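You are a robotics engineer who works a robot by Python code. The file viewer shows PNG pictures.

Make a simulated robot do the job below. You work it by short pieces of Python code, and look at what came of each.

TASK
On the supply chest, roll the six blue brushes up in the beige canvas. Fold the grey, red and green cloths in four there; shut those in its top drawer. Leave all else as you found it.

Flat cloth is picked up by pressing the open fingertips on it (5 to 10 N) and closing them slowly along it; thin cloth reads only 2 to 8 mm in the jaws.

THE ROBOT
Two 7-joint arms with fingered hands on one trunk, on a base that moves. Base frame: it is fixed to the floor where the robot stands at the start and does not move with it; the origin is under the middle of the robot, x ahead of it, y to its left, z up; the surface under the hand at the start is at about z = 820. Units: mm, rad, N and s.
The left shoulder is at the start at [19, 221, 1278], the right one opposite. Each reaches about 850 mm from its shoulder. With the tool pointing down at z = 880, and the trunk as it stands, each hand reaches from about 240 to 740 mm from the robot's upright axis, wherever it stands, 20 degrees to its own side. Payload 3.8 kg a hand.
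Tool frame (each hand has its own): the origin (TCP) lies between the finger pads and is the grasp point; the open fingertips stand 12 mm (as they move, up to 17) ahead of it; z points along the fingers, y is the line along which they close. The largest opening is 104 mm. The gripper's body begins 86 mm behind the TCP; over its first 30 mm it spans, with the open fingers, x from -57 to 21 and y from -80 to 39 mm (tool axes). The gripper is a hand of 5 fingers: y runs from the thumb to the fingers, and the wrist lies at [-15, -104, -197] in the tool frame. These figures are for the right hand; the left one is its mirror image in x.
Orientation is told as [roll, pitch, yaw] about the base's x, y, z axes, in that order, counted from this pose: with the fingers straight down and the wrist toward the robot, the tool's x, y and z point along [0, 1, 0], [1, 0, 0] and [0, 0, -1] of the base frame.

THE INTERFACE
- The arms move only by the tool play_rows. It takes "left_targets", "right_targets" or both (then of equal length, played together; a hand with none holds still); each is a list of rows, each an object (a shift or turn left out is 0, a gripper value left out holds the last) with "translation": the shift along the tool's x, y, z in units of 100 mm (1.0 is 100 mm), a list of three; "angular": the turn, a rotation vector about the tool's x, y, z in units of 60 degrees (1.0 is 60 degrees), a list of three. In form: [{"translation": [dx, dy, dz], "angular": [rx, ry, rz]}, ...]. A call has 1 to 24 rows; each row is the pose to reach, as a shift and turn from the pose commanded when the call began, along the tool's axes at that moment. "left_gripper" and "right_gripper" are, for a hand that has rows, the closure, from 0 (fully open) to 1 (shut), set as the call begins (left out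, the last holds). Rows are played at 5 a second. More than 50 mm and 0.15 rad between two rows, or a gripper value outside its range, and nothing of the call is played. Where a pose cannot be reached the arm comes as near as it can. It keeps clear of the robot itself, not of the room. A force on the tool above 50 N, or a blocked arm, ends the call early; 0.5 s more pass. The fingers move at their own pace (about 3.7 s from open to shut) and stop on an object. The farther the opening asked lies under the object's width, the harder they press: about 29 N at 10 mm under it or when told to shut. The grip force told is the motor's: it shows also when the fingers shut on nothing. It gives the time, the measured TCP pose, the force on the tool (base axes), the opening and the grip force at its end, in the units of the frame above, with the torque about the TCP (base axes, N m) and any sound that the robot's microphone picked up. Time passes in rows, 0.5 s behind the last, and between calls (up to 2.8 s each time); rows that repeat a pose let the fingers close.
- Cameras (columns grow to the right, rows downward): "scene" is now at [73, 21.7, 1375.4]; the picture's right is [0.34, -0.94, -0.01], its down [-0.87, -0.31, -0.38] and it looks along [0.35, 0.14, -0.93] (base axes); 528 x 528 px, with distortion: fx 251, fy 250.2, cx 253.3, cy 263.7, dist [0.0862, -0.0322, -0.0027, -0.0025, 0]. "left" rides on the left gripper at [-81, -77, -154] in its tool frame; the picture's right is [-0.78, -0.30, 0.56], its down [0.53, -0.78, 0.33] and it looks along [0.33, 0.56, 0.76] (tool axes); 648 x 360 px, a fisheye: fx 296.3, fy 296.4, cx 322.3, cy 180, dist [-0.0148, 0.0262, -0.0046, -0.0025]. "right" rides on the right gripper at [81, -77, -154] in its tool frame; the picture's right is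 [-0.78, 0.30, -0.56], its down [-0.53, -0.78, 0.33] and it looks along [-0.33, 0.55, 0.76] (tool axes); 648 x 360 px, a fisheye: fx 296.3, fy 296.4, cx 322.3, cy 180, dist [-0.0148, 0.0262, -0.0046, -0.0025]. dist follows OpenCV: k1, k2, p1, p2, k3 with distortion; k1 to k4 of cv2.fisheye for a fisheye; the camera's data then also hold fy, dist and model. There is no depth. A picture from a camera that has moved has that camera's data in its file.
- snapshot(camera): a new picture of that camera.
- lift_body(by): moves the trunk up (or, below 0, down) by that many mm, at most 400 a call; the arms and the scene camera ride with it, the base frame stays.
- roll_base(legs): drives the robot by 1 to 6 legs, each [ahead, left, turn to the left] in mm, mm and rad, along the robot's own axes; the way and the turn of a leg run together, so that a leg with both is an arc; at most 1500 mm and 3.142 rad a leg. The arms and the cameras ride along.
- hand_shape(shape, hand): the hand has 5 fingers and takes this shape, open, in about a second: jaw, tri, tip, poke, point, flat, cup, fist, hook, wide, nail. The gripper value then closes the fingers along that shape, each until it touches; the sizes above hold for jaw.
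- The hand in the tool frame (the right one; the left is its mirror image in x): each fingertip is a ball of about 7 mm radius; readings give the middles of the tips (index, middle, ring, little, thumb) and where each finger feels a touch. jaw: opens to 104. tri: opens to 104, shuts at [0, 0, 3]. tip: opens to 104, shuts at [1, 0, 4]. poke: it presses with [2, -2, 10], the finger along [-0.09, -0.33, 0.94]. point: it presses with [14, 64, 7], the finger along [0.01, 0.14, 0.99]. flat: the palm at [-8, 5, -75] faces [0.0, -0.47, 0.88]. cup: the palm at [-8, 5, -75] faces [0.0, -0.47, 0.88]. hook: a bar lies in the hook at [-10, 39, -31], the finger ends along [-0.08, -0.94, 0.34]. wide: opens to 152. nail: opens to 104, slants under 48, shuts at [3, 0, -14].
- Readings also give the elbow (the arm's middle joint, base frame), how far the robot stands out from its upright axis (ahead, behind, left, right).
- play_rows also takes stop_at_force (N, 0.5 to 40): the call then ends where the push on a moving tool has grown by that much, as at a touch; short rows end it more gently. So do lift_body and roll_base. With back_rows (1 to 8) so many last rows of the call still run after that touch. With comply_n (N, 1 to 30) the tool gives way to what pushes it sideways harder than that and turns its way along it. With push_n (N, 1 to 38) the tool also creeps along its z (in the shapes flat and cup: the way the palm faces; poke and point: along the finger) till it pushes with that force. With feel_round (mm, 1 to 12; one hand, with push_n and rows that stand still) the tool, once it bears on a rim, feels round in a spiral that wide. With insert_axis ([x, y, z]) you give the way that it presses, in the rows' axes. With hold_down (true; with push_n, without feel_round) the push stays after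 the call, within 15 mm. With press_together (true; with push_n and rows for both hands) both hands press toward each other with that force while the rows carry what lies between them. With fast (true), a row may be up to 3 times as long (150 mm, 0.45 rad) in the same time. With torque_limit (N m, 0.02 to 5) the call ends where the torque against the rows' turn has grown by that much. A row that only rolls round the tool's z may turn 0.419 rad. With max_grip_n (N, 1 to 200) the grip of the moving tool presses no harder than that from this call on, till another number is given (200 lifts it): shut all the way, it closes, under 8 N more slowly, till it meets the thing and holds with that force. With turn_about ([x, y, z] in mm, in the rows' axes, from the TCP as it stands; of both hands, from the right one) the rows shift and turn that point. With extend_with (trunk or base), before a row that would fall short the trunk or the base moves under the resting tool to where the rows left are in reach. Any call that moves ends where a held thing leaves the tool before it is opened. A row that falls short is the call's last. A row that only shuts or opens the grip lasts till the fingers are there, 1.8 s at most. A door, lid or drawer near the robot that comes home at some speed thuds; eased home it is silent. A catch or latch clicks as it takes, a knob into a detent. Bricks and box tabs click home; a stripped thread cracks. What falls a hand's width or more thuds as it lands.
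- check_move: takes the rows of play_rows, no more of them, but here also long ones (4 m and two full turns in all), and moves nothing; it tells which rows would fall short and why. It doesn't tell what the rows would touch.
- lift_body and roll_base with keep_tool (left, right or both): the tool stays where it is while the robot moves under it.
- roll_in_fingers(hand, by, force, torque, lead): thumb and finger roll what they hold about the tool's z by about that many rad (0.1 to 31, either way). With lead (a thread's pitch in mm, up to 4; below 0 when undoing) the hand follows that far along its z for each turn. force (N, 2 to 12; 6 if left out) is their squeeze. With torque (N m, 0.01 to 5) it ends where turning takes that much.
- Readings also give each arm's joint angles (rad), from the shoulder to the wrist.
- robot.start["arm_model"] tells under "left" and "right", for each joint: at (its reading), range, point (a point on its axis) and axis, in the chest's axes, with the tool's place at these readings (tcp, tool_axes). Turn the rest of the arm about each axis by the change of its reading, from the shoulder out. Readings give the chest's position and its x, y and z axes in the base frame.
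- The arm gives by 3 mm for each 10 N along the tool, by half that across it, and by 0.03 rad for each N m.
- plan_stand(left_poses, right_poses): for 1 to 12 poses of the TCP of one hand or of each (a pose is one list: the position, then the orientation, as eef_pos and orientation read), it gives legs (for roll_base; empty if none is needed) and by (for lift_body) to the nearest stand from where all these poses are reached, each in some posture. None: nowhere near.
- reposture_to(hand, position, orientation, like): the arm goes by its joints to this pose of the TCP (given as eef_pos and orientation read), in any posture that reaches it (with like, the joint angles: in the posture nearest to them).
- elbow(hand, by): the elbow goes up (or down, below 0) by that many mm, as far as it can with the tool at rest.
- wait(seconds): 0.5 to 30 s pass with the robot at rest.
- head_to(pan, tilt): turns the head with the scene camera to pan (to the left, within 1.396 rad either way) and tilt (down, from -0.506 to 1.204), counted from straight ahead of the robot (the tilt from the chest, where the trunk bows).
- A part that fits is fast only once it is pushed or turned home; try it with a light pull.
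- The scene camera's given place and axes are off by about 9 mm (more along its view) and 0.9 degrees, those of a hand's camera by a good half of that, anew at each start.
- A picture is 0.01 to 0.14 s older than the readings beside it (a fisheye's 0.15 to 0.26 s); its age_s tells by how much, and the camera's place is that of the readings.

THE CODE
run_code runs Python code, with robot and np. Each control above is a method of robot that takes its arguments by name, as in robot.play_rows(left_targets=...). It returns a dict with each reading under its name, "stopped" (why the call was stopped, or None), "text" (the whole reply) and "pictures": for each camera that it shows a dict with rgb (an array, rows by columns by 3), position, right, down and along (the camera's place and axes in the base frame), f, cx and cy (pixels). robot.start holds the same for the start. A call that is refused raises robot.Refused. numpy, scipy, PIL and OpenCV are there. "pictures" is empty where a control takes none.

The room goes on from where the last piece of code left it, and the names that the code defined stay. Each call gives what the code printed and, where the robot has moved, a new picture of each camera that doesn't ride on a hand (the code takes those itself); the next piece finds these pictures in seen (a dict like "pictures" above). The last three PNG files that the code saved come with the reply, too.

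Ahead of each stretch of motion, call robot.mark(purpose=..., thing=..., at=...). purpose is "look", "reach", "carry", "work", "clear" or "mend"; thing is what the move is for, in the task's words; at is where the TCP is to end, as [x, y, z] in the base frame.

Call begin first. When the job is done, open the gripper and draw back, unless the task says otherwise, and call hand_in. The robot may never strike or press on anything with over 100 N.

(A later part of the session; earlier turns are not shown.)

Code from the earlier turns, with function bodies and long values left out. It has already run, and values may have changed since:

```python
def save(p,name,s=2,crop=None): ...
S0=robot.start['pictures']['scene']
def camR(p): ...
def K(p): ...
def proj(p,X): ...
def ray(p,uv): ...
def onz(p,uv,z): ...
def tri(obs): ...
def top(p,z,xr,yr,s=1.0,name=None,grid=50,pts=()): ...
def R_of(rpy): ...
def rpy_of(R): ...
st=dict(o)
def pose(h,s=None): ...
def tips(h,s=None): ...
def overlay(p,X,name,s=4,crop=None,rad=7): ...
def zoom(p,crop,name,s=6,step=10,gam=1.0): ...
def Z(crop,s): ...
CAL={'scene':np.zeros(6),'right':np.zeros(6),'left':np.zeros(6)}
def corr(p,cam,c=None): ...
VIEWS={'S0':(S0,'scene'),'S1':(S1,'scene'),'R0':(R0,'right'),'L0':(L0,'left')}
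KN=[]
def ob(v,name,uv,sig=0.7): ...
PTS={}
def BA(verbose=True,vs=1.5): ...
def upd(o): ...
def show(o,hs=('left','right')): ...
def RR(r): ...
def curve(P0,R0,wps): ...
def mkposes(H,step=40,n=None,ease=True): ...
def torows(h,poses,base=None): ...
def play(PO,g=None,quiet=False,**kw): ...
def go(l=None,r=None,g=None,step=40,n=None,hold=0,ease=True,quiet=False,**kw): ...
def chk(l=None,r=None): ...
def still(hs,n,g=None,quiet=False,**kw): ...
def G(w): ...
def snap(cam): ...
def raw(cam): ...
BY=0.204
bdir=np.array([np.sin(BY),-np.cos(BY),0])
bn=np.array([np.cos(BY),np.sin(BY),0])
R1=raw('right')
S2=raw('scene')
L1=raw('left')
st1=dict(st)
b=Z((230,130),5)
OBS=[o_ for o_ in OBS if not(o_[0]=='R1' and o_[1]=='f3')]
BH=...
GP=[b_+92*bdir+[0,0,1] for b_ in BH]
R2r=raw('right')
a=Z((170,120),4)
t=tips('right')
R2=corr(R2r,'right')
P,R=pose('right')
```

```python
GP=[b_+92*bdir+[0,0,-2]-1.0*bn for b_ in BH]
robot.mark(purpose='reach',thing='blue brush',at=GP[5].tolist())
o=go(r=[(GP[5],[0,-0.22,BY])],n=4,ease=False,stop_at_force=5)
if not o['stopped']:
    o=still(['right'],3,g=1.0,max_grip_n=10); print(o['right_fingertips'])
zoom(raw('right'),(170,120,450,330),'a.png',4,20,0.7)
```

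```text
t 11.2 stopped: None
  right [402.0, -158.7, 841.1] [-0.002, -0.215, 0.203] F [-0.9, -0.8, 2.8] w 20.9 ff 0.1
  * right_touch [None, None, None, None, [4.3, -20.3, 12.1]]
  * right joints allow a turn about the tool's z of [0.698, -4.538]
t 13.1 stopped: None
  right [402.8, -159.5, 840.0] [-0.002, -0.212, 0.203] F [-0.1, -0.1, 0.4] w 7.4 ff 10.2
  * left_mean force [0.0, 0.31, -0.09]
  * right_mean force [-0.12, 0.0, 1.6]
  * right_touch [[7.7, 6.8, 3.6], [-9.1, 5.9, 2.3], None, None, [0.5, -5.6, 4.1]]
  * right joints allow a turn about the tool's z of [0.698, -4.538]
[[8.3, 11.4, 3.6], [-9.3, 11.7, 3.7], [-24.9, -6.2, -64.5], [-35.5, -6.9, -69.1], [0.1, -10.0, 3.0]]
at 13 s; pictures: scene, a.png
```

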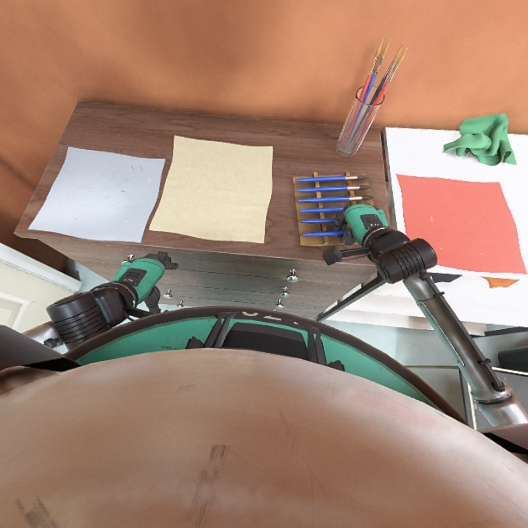

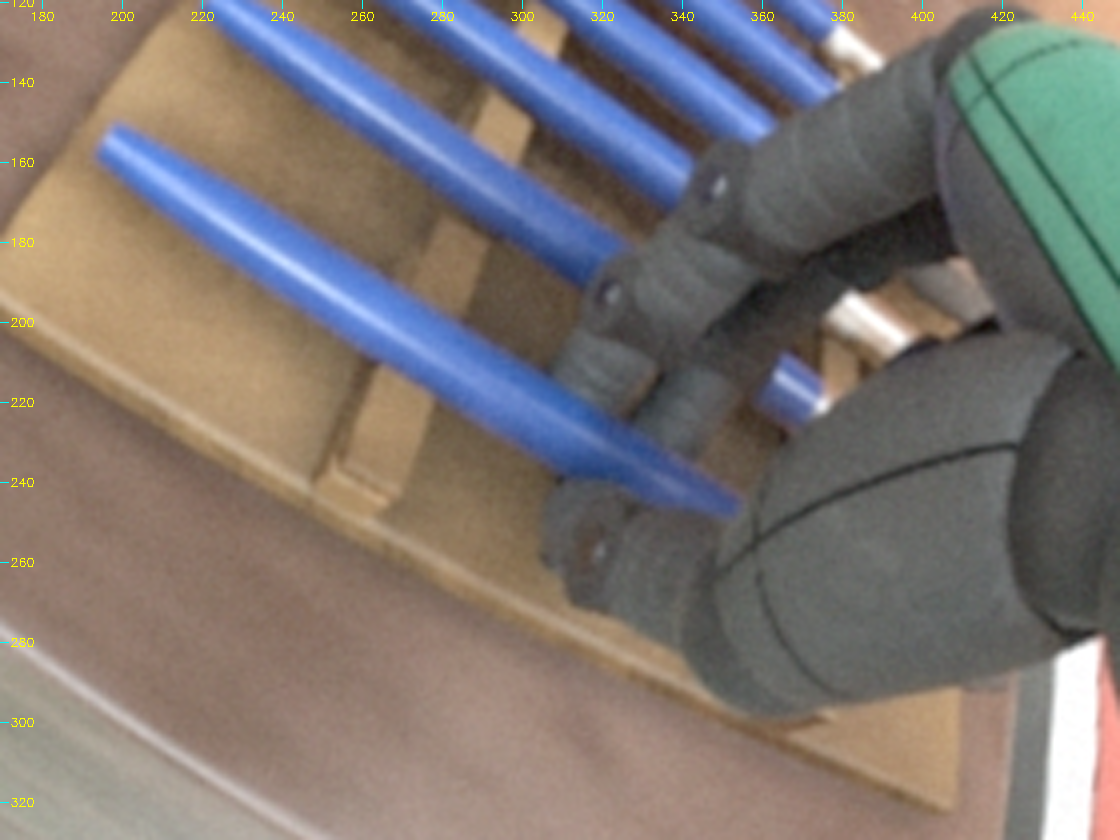

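```python
S2c=corr(S2,'scene'); S0c=corr(S0,'scene')
cNL=onz(S0c,Z((150,110),5)(170,526),821)[0]; print(cNL,PTS['cNR'],PTS['cFR'],PTS['cFL'])
C0=(cNL+PTS['cNR'])/2; C1=(PTS['cFL']+PTS['cFR'])/2; CY=np.arctan2(*(C1-C0)[[1,0]]); print(C0,C1,CY)
CY=0.045; cu=np.array([np.cos(CY),np.sin(CY),0]); cv_=np.array([-np.sin(CY),np.cos(CY),0]); C0[2]=0
def CP(s,t,z): return C0+s*cu+t*cv_+[0,0,z]
tgt=CP(104,5,837)
robot.mark(purpose='carry',thing='blue brush',at=tgt.tolist())
P,R=pose('right')
o=go(r=[(P+[0,0,22],None),(P+[10,60,45],None),(tgt+[0,-50,40],[0,-0.22,CY]),(tgt+[0,0,12],None),(tgt,None)],step=42)
print(o.get('right_touch'))
S=snap('scene'); top(S,826,(280,720),(-280,400),2,'a.png',pts=[tgt])
zoom(raw('right'),(100,40,500,360),'b.png',3,20,1)
```

```text
[346.527 302.612 821.   ] [355.704  19.72  821.995] [666.935  38.257 821.059] [656.914 322.474 821.455]
[351.115 161.166 821.498] [661.924 180.366 821.257] 0.06169304948271806
t 15.9 stopped: None
  right [454.7, 171.3, 836.5] [-0.002, -0.223, 0.046] F [-0.1, -0.3, -0.6] w 6.7 ff 9.9
  * right_touch [[8.5, 6.5, 2.9], [-9.0, 6.0, 3.5], None, None, [1.1, -4.9, 1.7]]
  * right joints allow a turn about the tool's z of [0.175, -2.269]
[[8.5, 6.5, 2.9], [-9.0, 6.0, 3.5], None, None, [1.1, -4.9, 1.7]]
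at 16 s; pictures: scene, a.png, b.png
```

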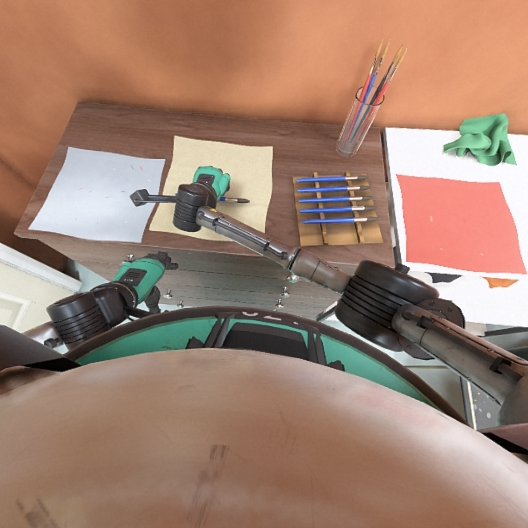

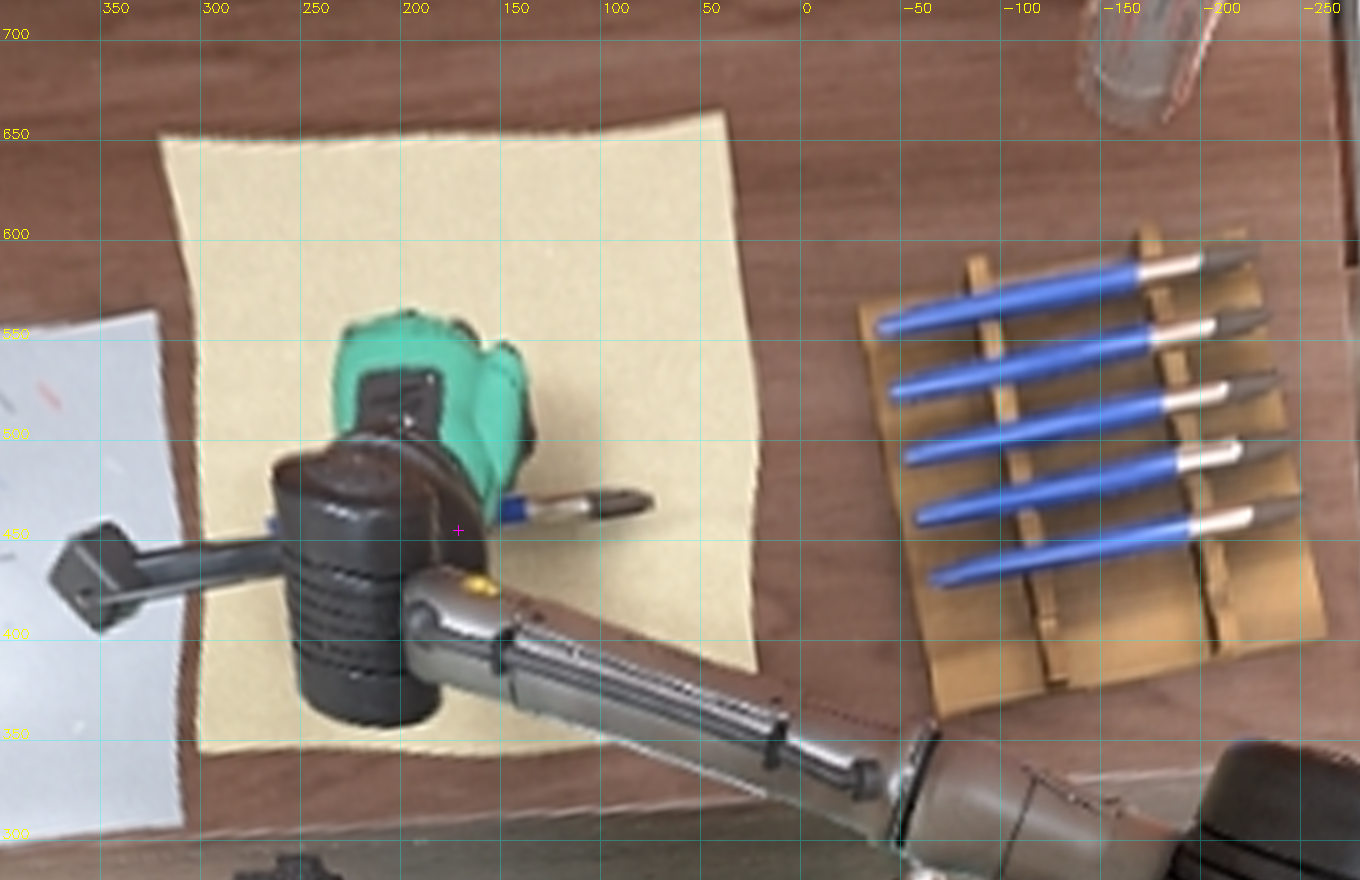

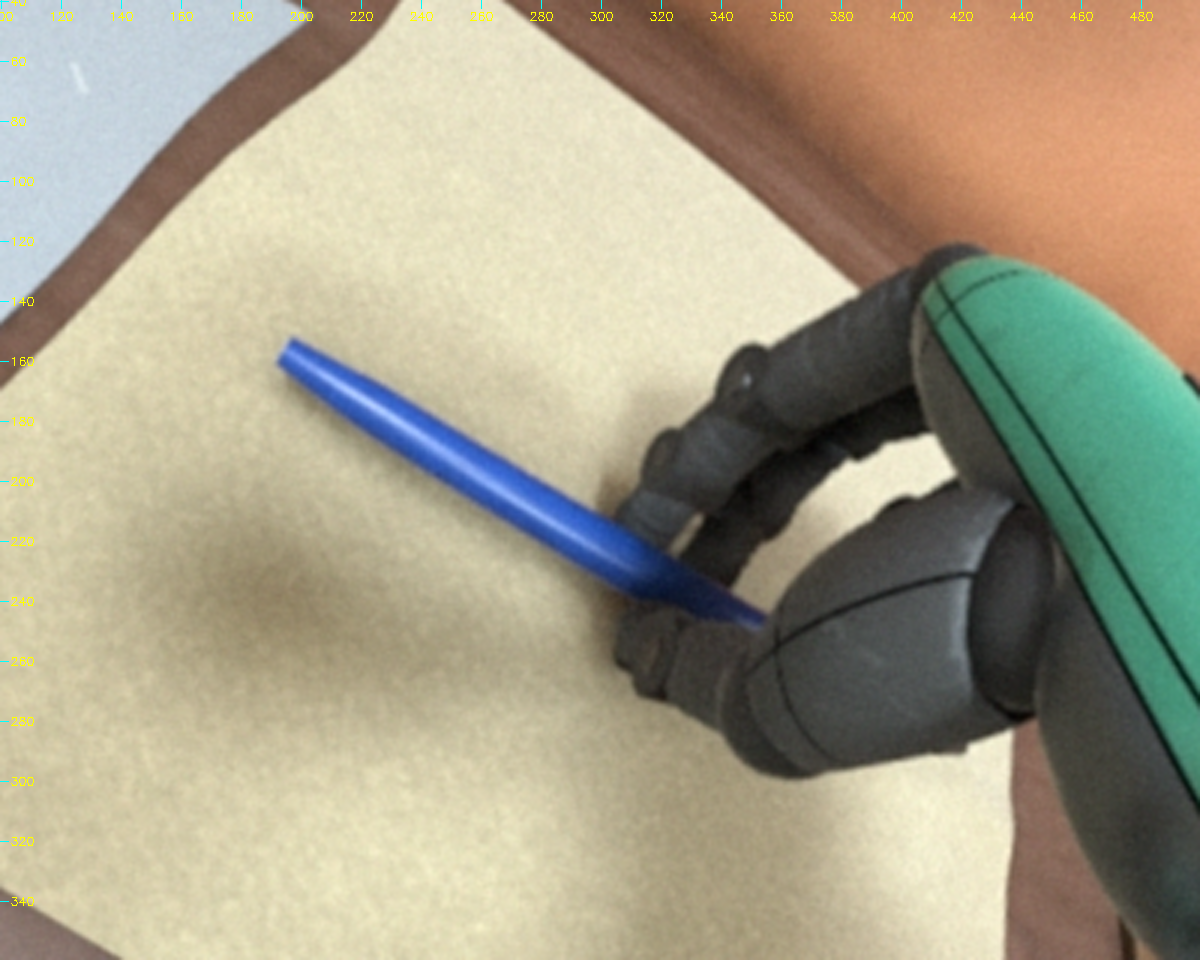

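```python
robot.mark(purpose='carry',thing='blue brush',at=CP(104,1,834).tolist())
o=go(r=[(CP(104,1,836),None),(CP(104,1,830),None)],n=4,ease=False,stop_at_force=1.5)
robot.mark(purpose='clear',thing='blue brush',at=pose('right')[0].tolist())
o=still(['right'],2,g=G(17))
P,R=pose('right')
robot.mark(purpose='reach',thing='blue brush',at=(GP[4]+[0,0,25]).tolist())
o=go(r=[(P+[0,0,22],None),(P+[0,-50,48],None),(GP[4]+[5,50,50],[0,-0.22,BY]),(GP[4]+[0,0,25],None)],step=42)
S=snap('scene'); top(S,826,(280,720),(-280,400),2,'a.png',pts=[tgt])
overlay(snap('right'),np.r_[tips('right'),BH,GP],'b.png',2.4,rad=2)
```

```text
t 17.4 stopped: stopped in row 4 (right hand): the force on the tool changed by as much as was asked; the commanded pose now lies on the row's line, as far along as the tool got
  right [454.9, 166.6, 833.8] [-0.002, -0.224, 0.047] F [0.0, -0.3, -0.1] w 6.9 ff 9.9
  * right_touch [[9.3, 6.0, 3.4], [-8.8, 6.4, 2.4], None, None, [-1.0, -6.2, 3.4]]
  * right joints allow a turn about the tool's z of [0.175, -1.396]
  * stopped in row 4 (right hand) the force on the tool changed by as much as was asked; the commanded pose now lies on the row's line, as far along as the tool got
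t 18.6 stopped: None
  right [455.3, 167.0, 835.0] [0.0, -0.224, 0.047] F [0.9, -0.2, 2.3] w 17.8 ff 0.1
  * left_mean force [0.39, -0.08, 0.06]
  * right_mean force [0.46, -0.27, 1.04]
  * right_touch [None, None, None, None, [3.4, -19.1, 11.5]]
  * right joints allow a turn about the tool's z of [0.175, -1.396]
t 21.2 stopped: None
  right [434.0, -152.9, 864.5] [-0.006, -0.223, 0.202] F [-0.2, -0.3, -0.5] w 16.2 ff 0.1
  * right joints allow a turn about the tool's z of [2.094, -0.698]
at 21 s; pictures: scene, a.png, b.png
```

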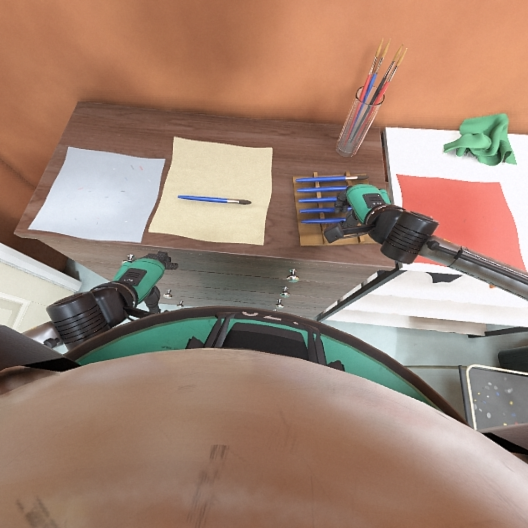

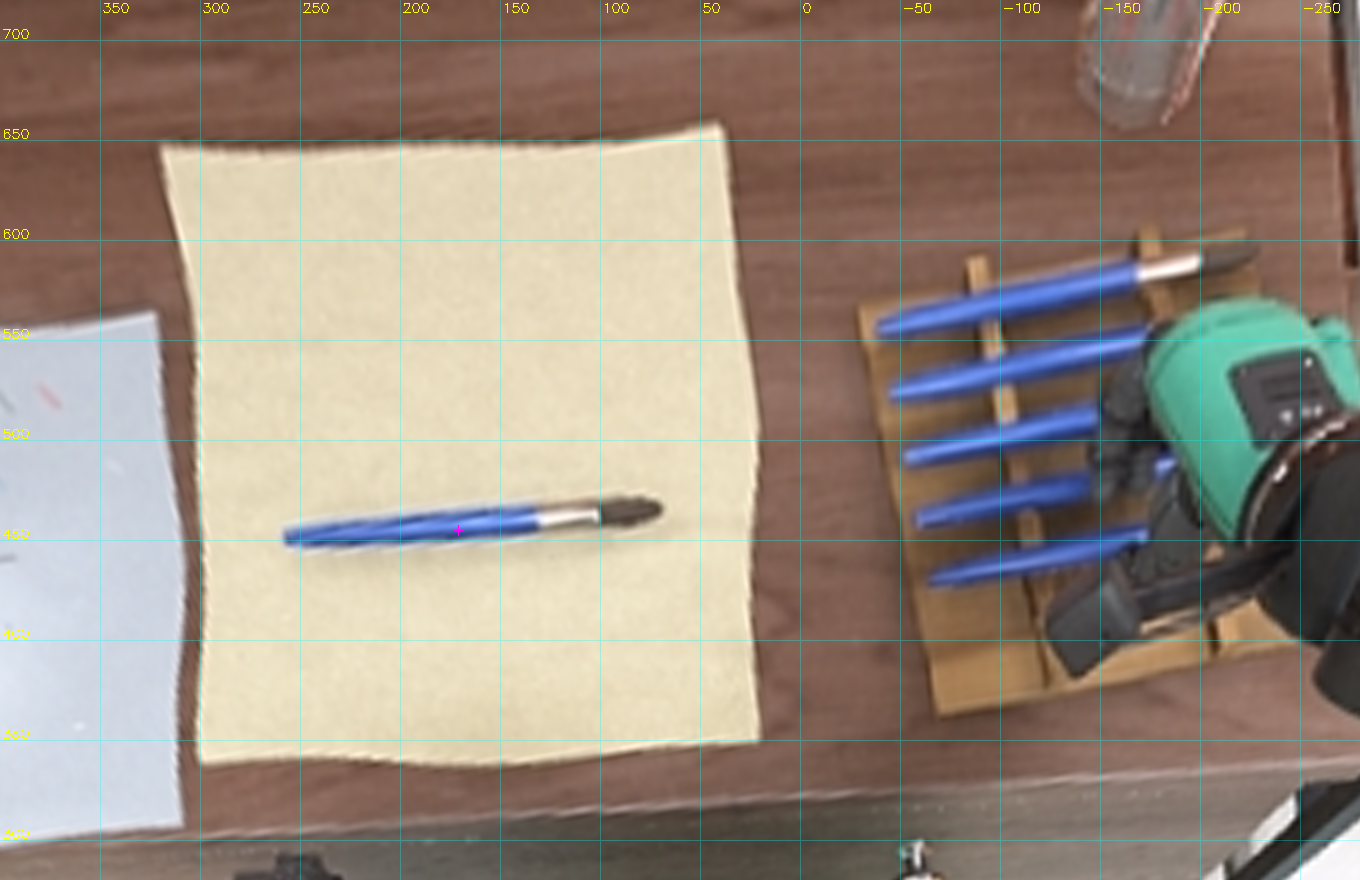

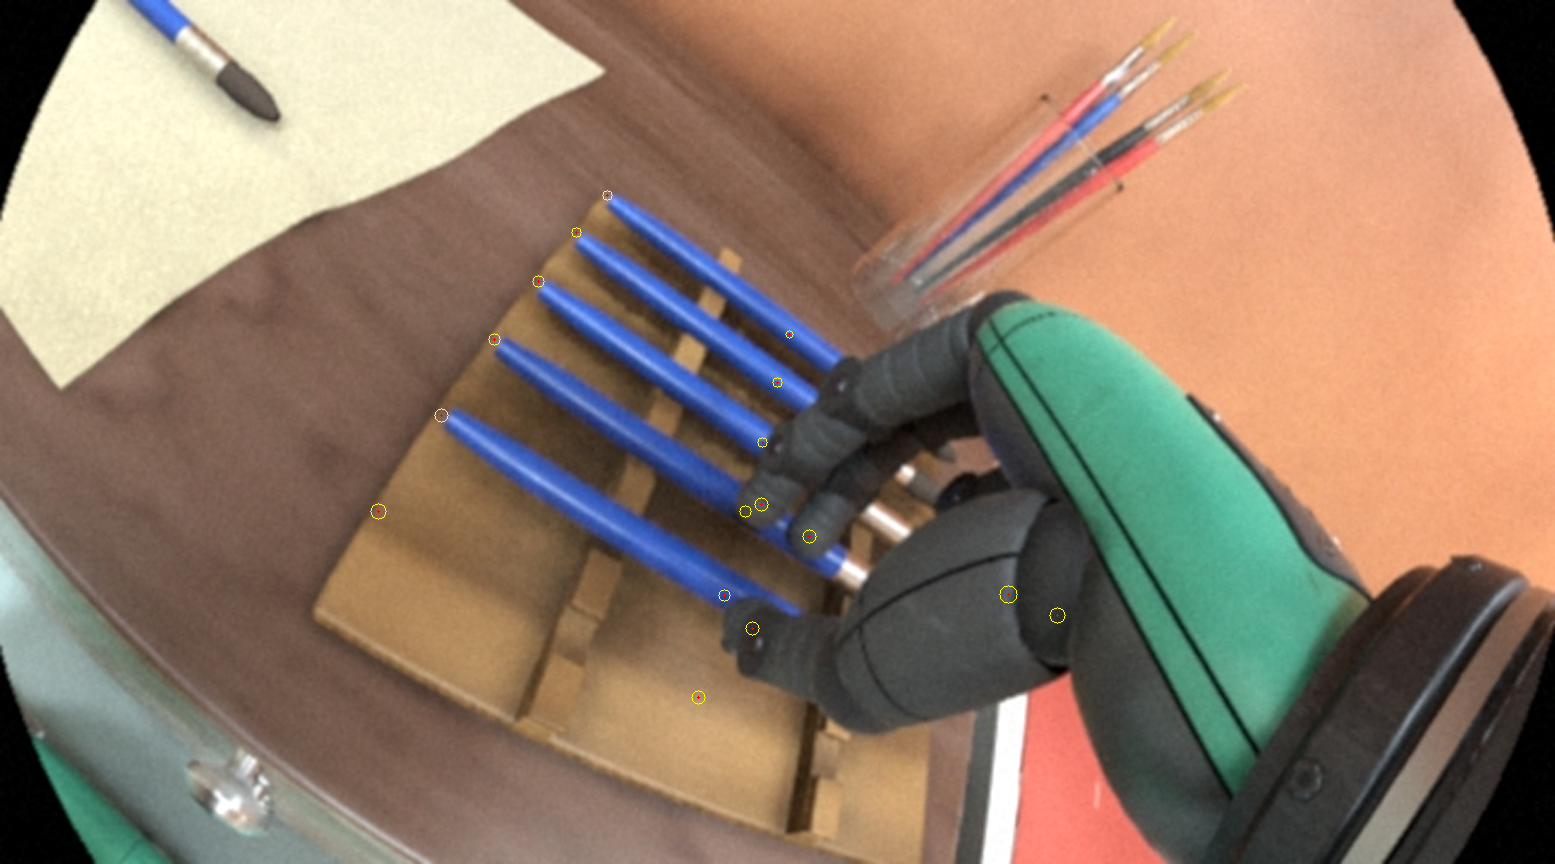

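```python
print(st['right_joint angles'],st['right_elbow'])
def pick(i):
    robot.mark(purpose='reach',thing='blue brush',at=(GP[i]+[0,0,0.8]).tolist())
    o=go(r=[(GP[i]+[0,0,0.8],[0,-0.22,BY])],n=4,g=G(18),stop_at_force=5)
    if o['stopped']: return False
    o=still(['right'],2,g=1.0,max_grip_n=10)
    return 5<o['right_width']<12 and o['right_finger_force']>5
def carry(tgt):
    robot.mark(purpose='carry',thing='blue brush',at=tgt.tolist())
    P,R=pose('right')
    return go(r=[(P+[0,0,22],None),(P+[-5,60,45],None),(tgt+[0,-50,40],[0,-0.22,CY]),(tgt+[0,0,12],None),(tgt,None)],step=42)
if pick(4):
    o=carry(CP(91,1,841)); print(st['right_joint angles'],st['right_elbow'])
    Rr=snap('right'); top(Rr,825,(330,600),(0,330),3,'a.png',grid=25)
    zoom(raw('right'),(100,40,500,360),'b.png',3,20,1)
```

```text
[0.565, 1.023, -1.225, 2.07, -0.002, -0.867, 1.258] [117.1, -455.9, 1132.0]
t 22.7 stopped: None
  right [434.7, -151.8, 842.2] [0.003, -0.214, 0.199] F [-0.9, -0.6, 2.0] w 16.2 ff 0.1
  * right_touch [None, None, None, None, [3.7, -19.6, 12.1]]
  * right joints allow a turn about the tool's z of [2.269, -0.873]
t 24.2 stopped: None
  right [434.7, -151.6, 840.6] [0.005, -0.215, 0.208] F [-0.3, -0.2, 0.8] w 6.9 ff 9.7
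  * left_mean force [0.51, 0.21, -0.03]
  * right_mean force [-0.31, -0.29, 1.17]
  * right_touch [[8.9, 5.9, 3.1], [-9.6, 5.9, 1.4], None, None, [-0.3, -7.6, 3.8]]
  * right joints allow a turn about the tool's z of [2.269, -0.873]
t 26.9 stopped: None
  right [443.2, 166.7, 841.1] [0.0, -0.22, 0.045] F [-0.3, -0.2, -0.7] w 7.0 ff 9.7
  * right_touch [[8.6, 5.3, 1.7], [-8.9, 6.1, 1.6], None, None, [-1.5, -6.0, 1.7]]
  * right joints allow a turn about the tool's z of [0.349, -1.396]
[0.777, -0.079, -1.497, 1.281, -0.127, -1.319, 1.494] [216.2, -169.1, 1068.1]
at 27 s; pictures: scene, a.png, b.png
```

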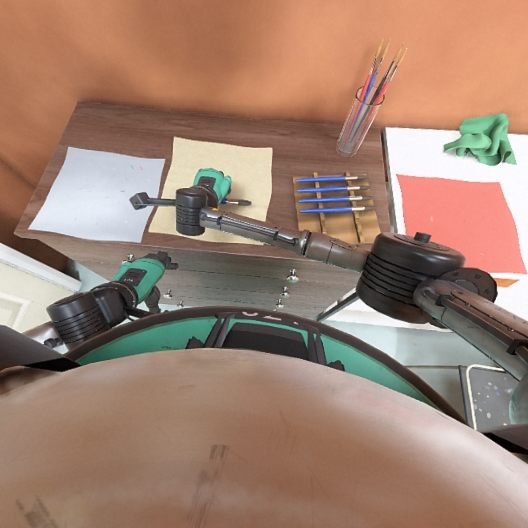

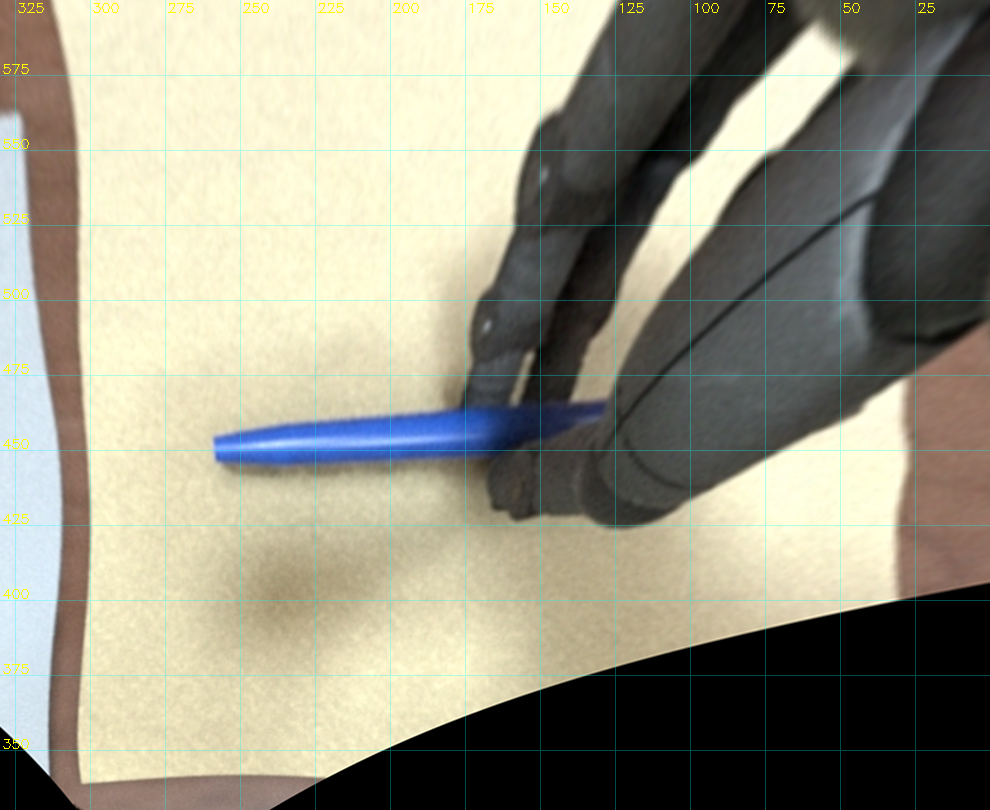

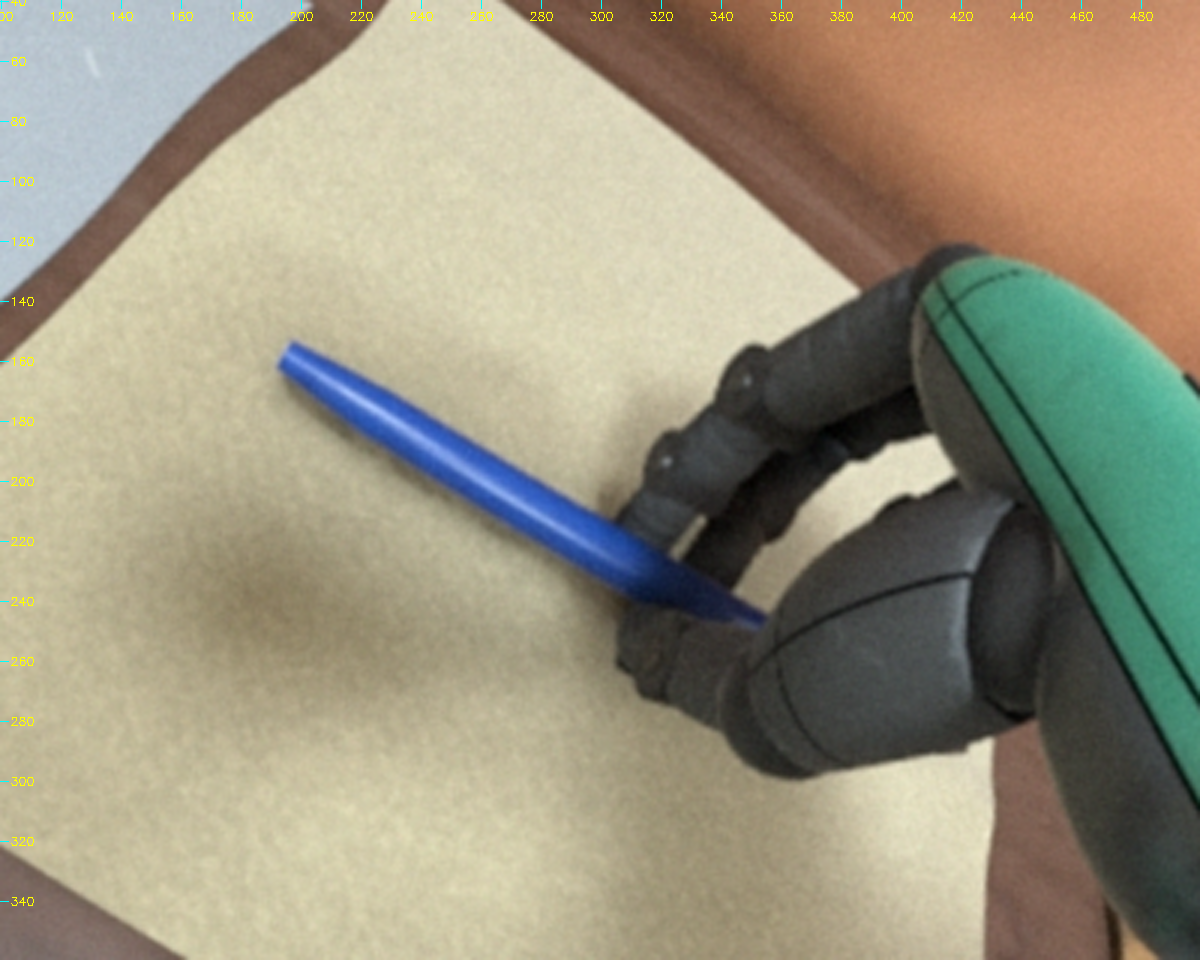

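```python
def drop_and_next(i):
    robot.mark(purpose='clear',thing='blue brush',at=pose('right')[0].tolist())
    o=still(['right'],2,g=G(18),quiet=True)
    P,R=pose('right')
    robot.mark(purpose='reach',thing='blue brush',at=(GP[i]+[0,0,20]).tolist())
    return go(r=[(P+[0,0,20],None),(P+[5,-50,45],None),(GP[i]+[-5,50,48],[0,-0.22,BY]),(GP[i]+[0,0,20],None)],step=42)
drop_and_next(3)
S=snap('scene'); top(S,826,(280,720),(-280,400),2,'a.png')
overlay(snap('right'),np.r_[tips('right'),BH,GP],'b.png',2.4,rad=2)
```

```text
t 31.6 stopped: None
  right [464.8, -146.2, 859.9] [0.002, -0.223, 0.197] F [-0.3, -0.3, -0.6] w 17.5 ff 0.1
  * right joints allow a turn about the tool's z of [2.269, -0.873]
at 32 s; pictures: scene, a.png, b.png
```

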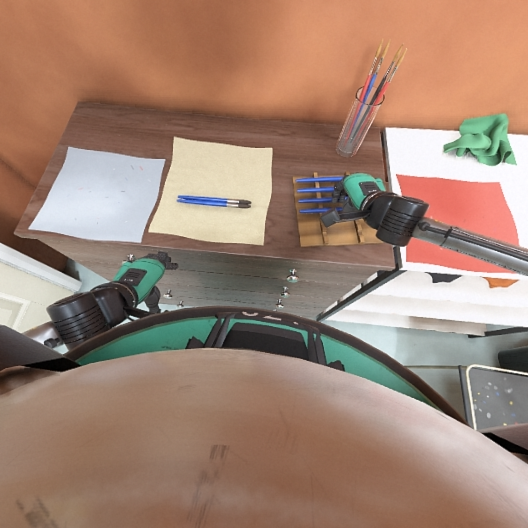

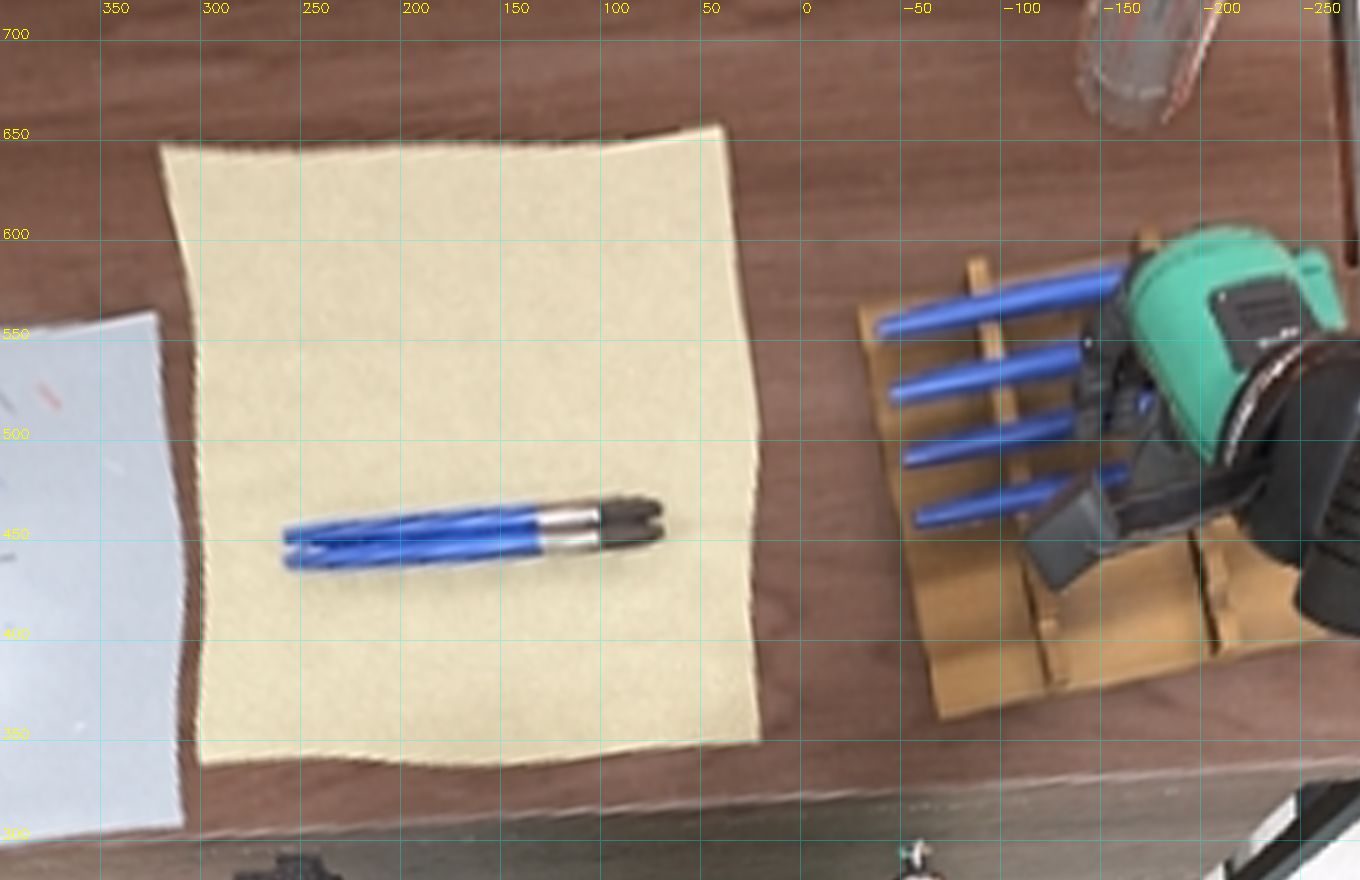

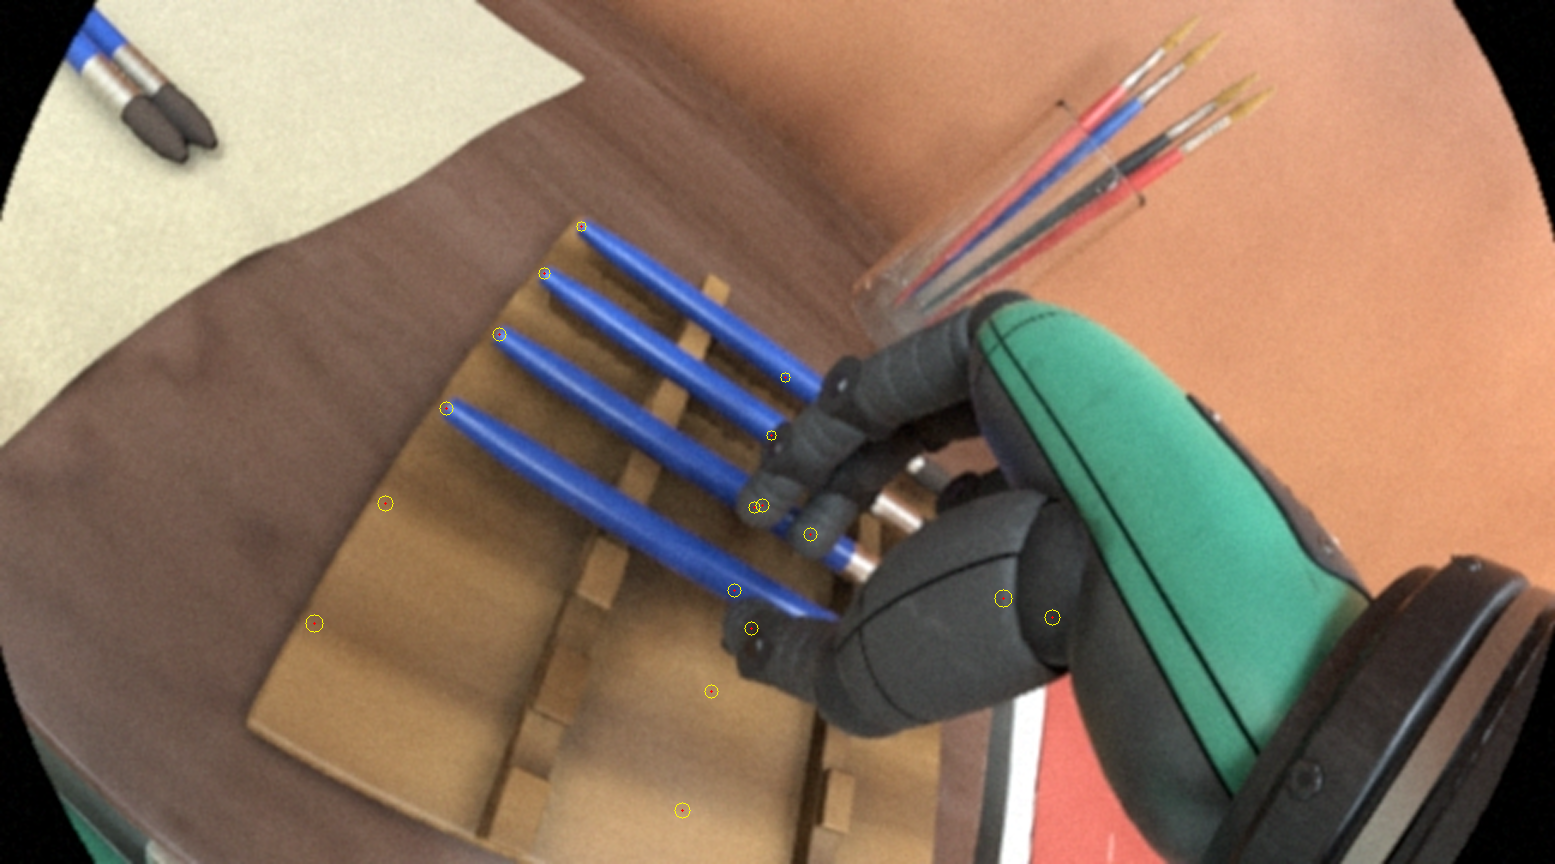

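```python
GP=[g_+0.7*bn+[0,0,0.7] for g_ in GP]
for i,s_ in ((3,78.5),(2,66)):
    if not pick(i): print('pick failed',i); break
    o=carry(CP(s_,1,840.5))
    if o['stopped'] or o['right_finger_force']<5: break
    drop_and_next(i-1)
S=snap('scene'); top(S,826,(280,720),(-280,400),2,'a.png')
overlay(snap('right'),np.r_[tips('right'),BH,GP],'b.png',2.4,rad=2)
```

```text
t 32.8 stopped: None
  right [467.8, -145.1, 842.3] [0.004, -0.214, 0.208] F [-0.4, -0.4, -0.4] w 17.5 ff 0.0
  * right joints allow a turn about the tool's z of [2.443, -1.047]
t 34.4 stopped: None
  right [467.8, -145.0, 842.4] [0.004, -0.216, 0.208] F [-0.3, -0.4, -0.6] w 8.1 ff 10.0
  * left_mean force [-0.03, -0.05, -0.21]
  * right_mean force [-0.34, -0.36, -0.49]
  * right_touch [[9.3, 6.3, 2.3], [-8.7, 6.3, 3.1], None, None, [0.1, -6.1, 1.4]]
  * right joints allow a turn about the tool's z of [2.443, -1.047]
t 37.1 stopped: None
  right [429.4, 165.7, 839.8] [-0.004, -0.223, 0.044] F [-0.8, -1.3, 3.4] w 8.1 ff 10.0
  * right_touch [[8.3, 8.1, 7.2], [-8.6, 5.8, 3.4], None, None, [0.1, -6.2, 2.2]]
  * right joints allow a turn about the tool's z of [0.349, -1.396]
t 42.7 stopped: None
  right [497.5, -140.2, 860.3] [-0.002, -0.222, 0.208] F [-0.3, -0.2, -0.7] w 18.3 ff 0.1
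  * right joints allow a turn about the tool's z of [2.443, -0.698]
t 43.9 stopped: None
  right [497.9, -139.6, 841.9] [-0.002, -0.222, 0.206] F [-0.4, -0.2, -0.8] w 18.3 ff 0.0
  * right joints allow a turn about the tool's z of [2.618, -0.698]
t 45.4 stopped: None
  right [497.9, -139.7, 841.5] [-0.002, -0.222, 0.206] F [-0.4, -0.2, -0.8] w 8.5 ff 9.8
  * left_mean force [0.09, -0.13, -0.28]
  * right_mean force [-0.16, -0.22, -0.66]
  * right_touch [[8.9, 5.1, 2.9], [-7.8, 5.2, 2.7], None, None, [-0.4, -5.5, 1.3]]
  * right joints allow a turn about the tool's z of [2.618, -0.698]
t 48.0 stopped: None
  right [418.3, 166.0, 841.0] [0.0, -0.215, 0.045] F [-0.2, -0.1, -0.9] w 8.3 ff 9.7
  * right_touch [[8.7, 4.0, 2.3], [-8.5, 4.6, 3.5], None, None, [0.0, -5.8, 2.1]]
  * right joints allow a turn about the tool's z of [0.349, -1.396]
t 52.4 stopped: None
  right [527.2, -134.2, 860.6] [0.004, -0.225, 0.199] F [-0.1, 0.0, -0.6] w 16.7 ff 0.1
  * right joints allow a turn about the tool's z of [2.967, -0.698]
at 52 s; pictures: scene, a.png, b.png
```

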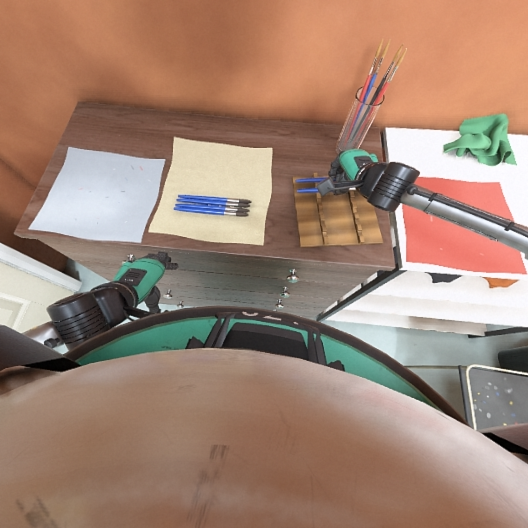

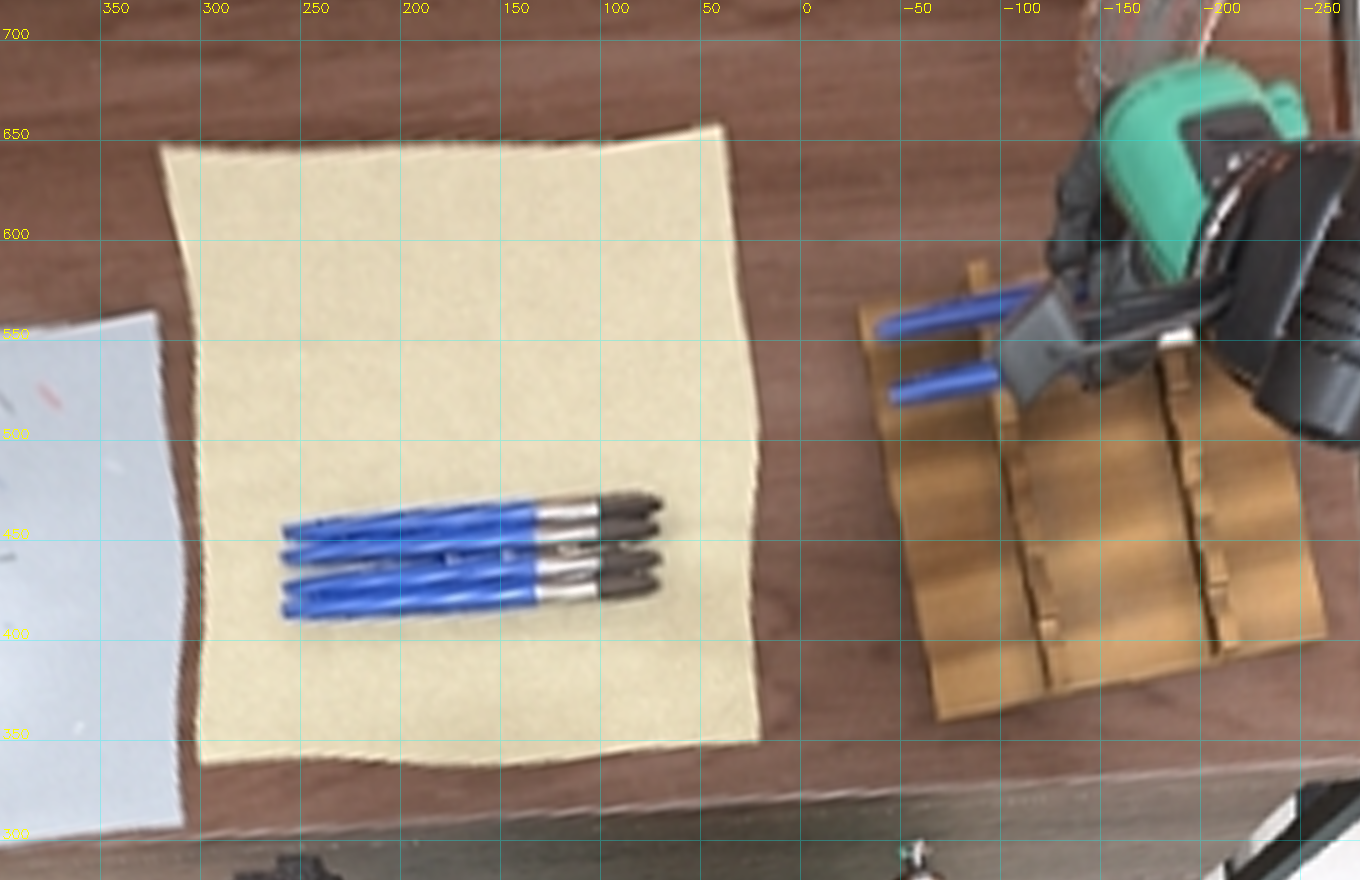

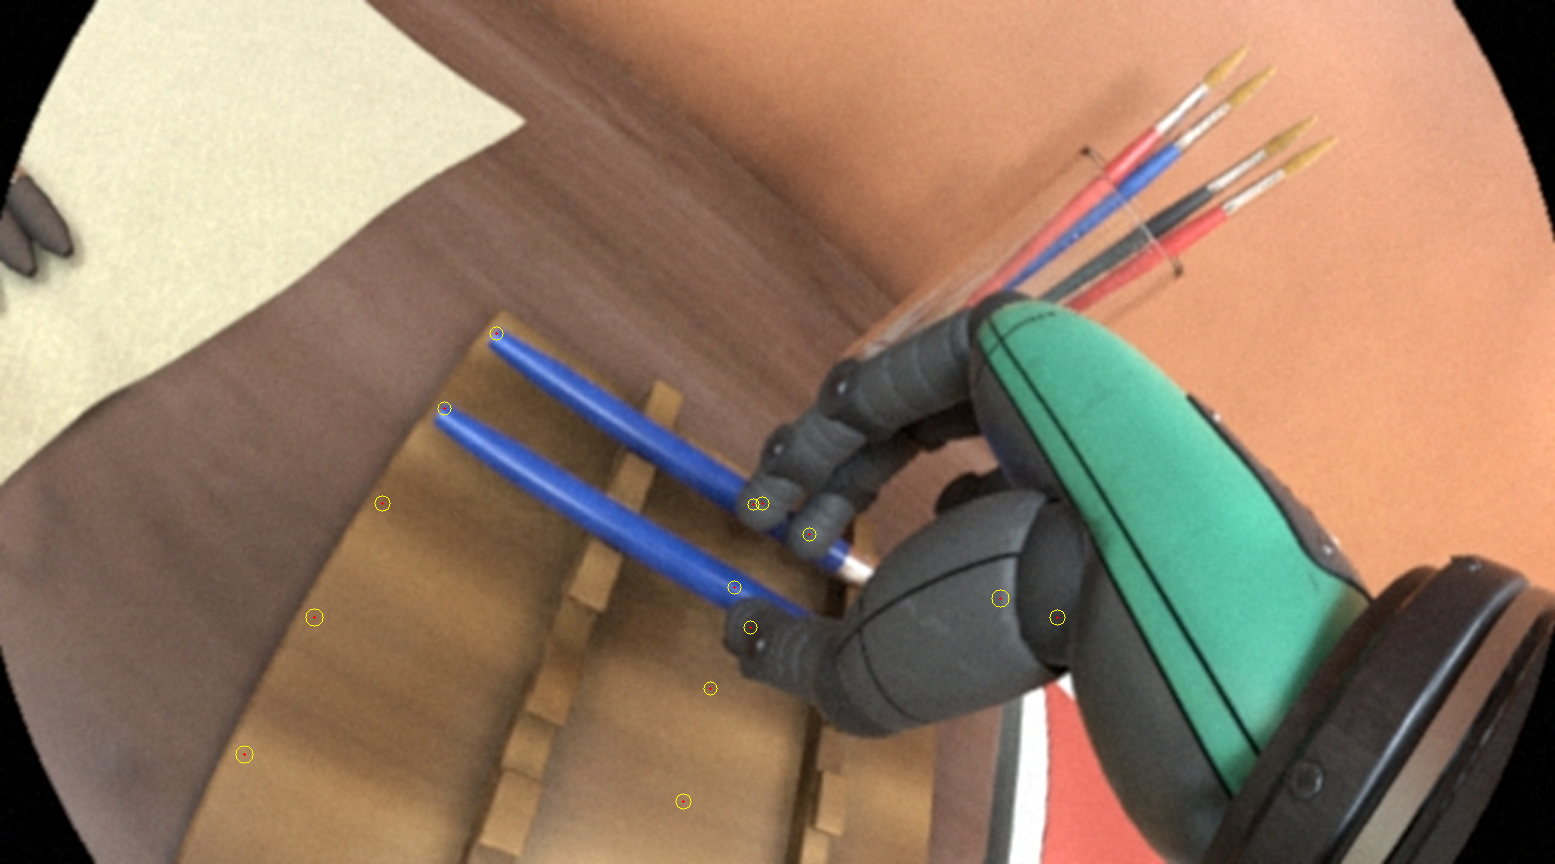

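```python
GP[1]=GP[1]-0.7*bn; GP[0]=GP[0]-0.7*bn
if pick(1):
    o=carry(CP(53.5,1,841.5))
    if not o['stopped'] and o['right_finger_force']>5:
        drop_and_next(0)
        if pick(0):
            o=carry(CP(41,1,841.5))
            robot.mark(purpose='clear',thing='blue brush',at=pose('right')[0].tolist())
            o=still(['right'],2,g=G(18))
S=snap('scene'); top(S,826,(280,720),(-280,400),2,'a.png')
zoom(raw('right'),(0,0,648,360),'b.png',2,40,1)
print(st['right_joint angles'],st['right_elbow'])
```

```text
t 53.7 stopped: None
  right [528.7, -133.3, 841.4] [-0.007, -0.215, 0.201] F [-0.6, -0.5, 0.9] w 16.7 ff 0.0
  * right_touch [None, None, None, None, [2.7, -19.8, 12.0]]
  * right joints allow a turn about the tool's z of [2.967, -0.698]
t 55.2 stopped: None
  right [528.5, -133.3, 840.9] [-0.007, -0.215, 0.201] F [-0.3, -0.3, -0.7] w 8.3 ff 10.3
  * left_mean force [-0.34, 0.0, -0.14]
  * right_mean force [-0.15, -0.27, -0.42]
  * right_touch [[9.6, 4.9, 3.0], [-9.4, 5.2, 2.0], None, None, [0.3, -7.0, 2.3]]
  * right joints allow a turn about the tool's z of [2.967, -0.698]
t 58.1 stopped: None
  right [403.2, 163.6, 843.2] [0.003, -0.223, 0.055] F [-0.3, -0.3, -0.7] w 7.1 ff 9.8
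  * right_touch [[9.0, 4.8, 3.5], [-9.2, 4.7, 2.8], None, None, [0.1, -7.1, 1.5]]
  * right joints allow a turn about the tool's z of [0.524, -1.396]
t 62.7 stopped: None
  right [559.3, -126.5, 859.8] [0.0, -0.22, 0.208] F [-0.3, -0.3, -0.8] w 17.6 ff 0.1
  * right joints allow a turn about the tool's z of [2.618, -0.524]
t 63.9 stopped: None
  right [559.0, -127.4, 841.5] [0.002, -0.22, 0.206] F [-0.4, -0.3, -0.7] w 17.6 ff 0.0
  * right joints allow a turn about the tool's z of [2.443, -0.524]
t 65.4 stopped: None
  right [559.1, -127.4, 841.7] [0.0, -0.22, 0.206] F [-0.2, -0.3, -0.8] w 4.6 ff 10.1
  * left_mean force [-0.01, -0.15, -0.2]
  * right_mean force [-0.21, -0.24, -0.68]
  * right_touch [[8.9, 4.9, 4.1], [-8.9, 5.4, 2.3], None, None, [-0.2, -6.9, 3.5]]
  * right joints allow a turn about the tool's z of [2.443, -0.524]
[0.859, 0.716, -1.36, 1.553, 0.209, -0.7, 1.134] [199.9, -390.8, 1120.9]
at 65 s; pictures: scene, a.png, b.png
```

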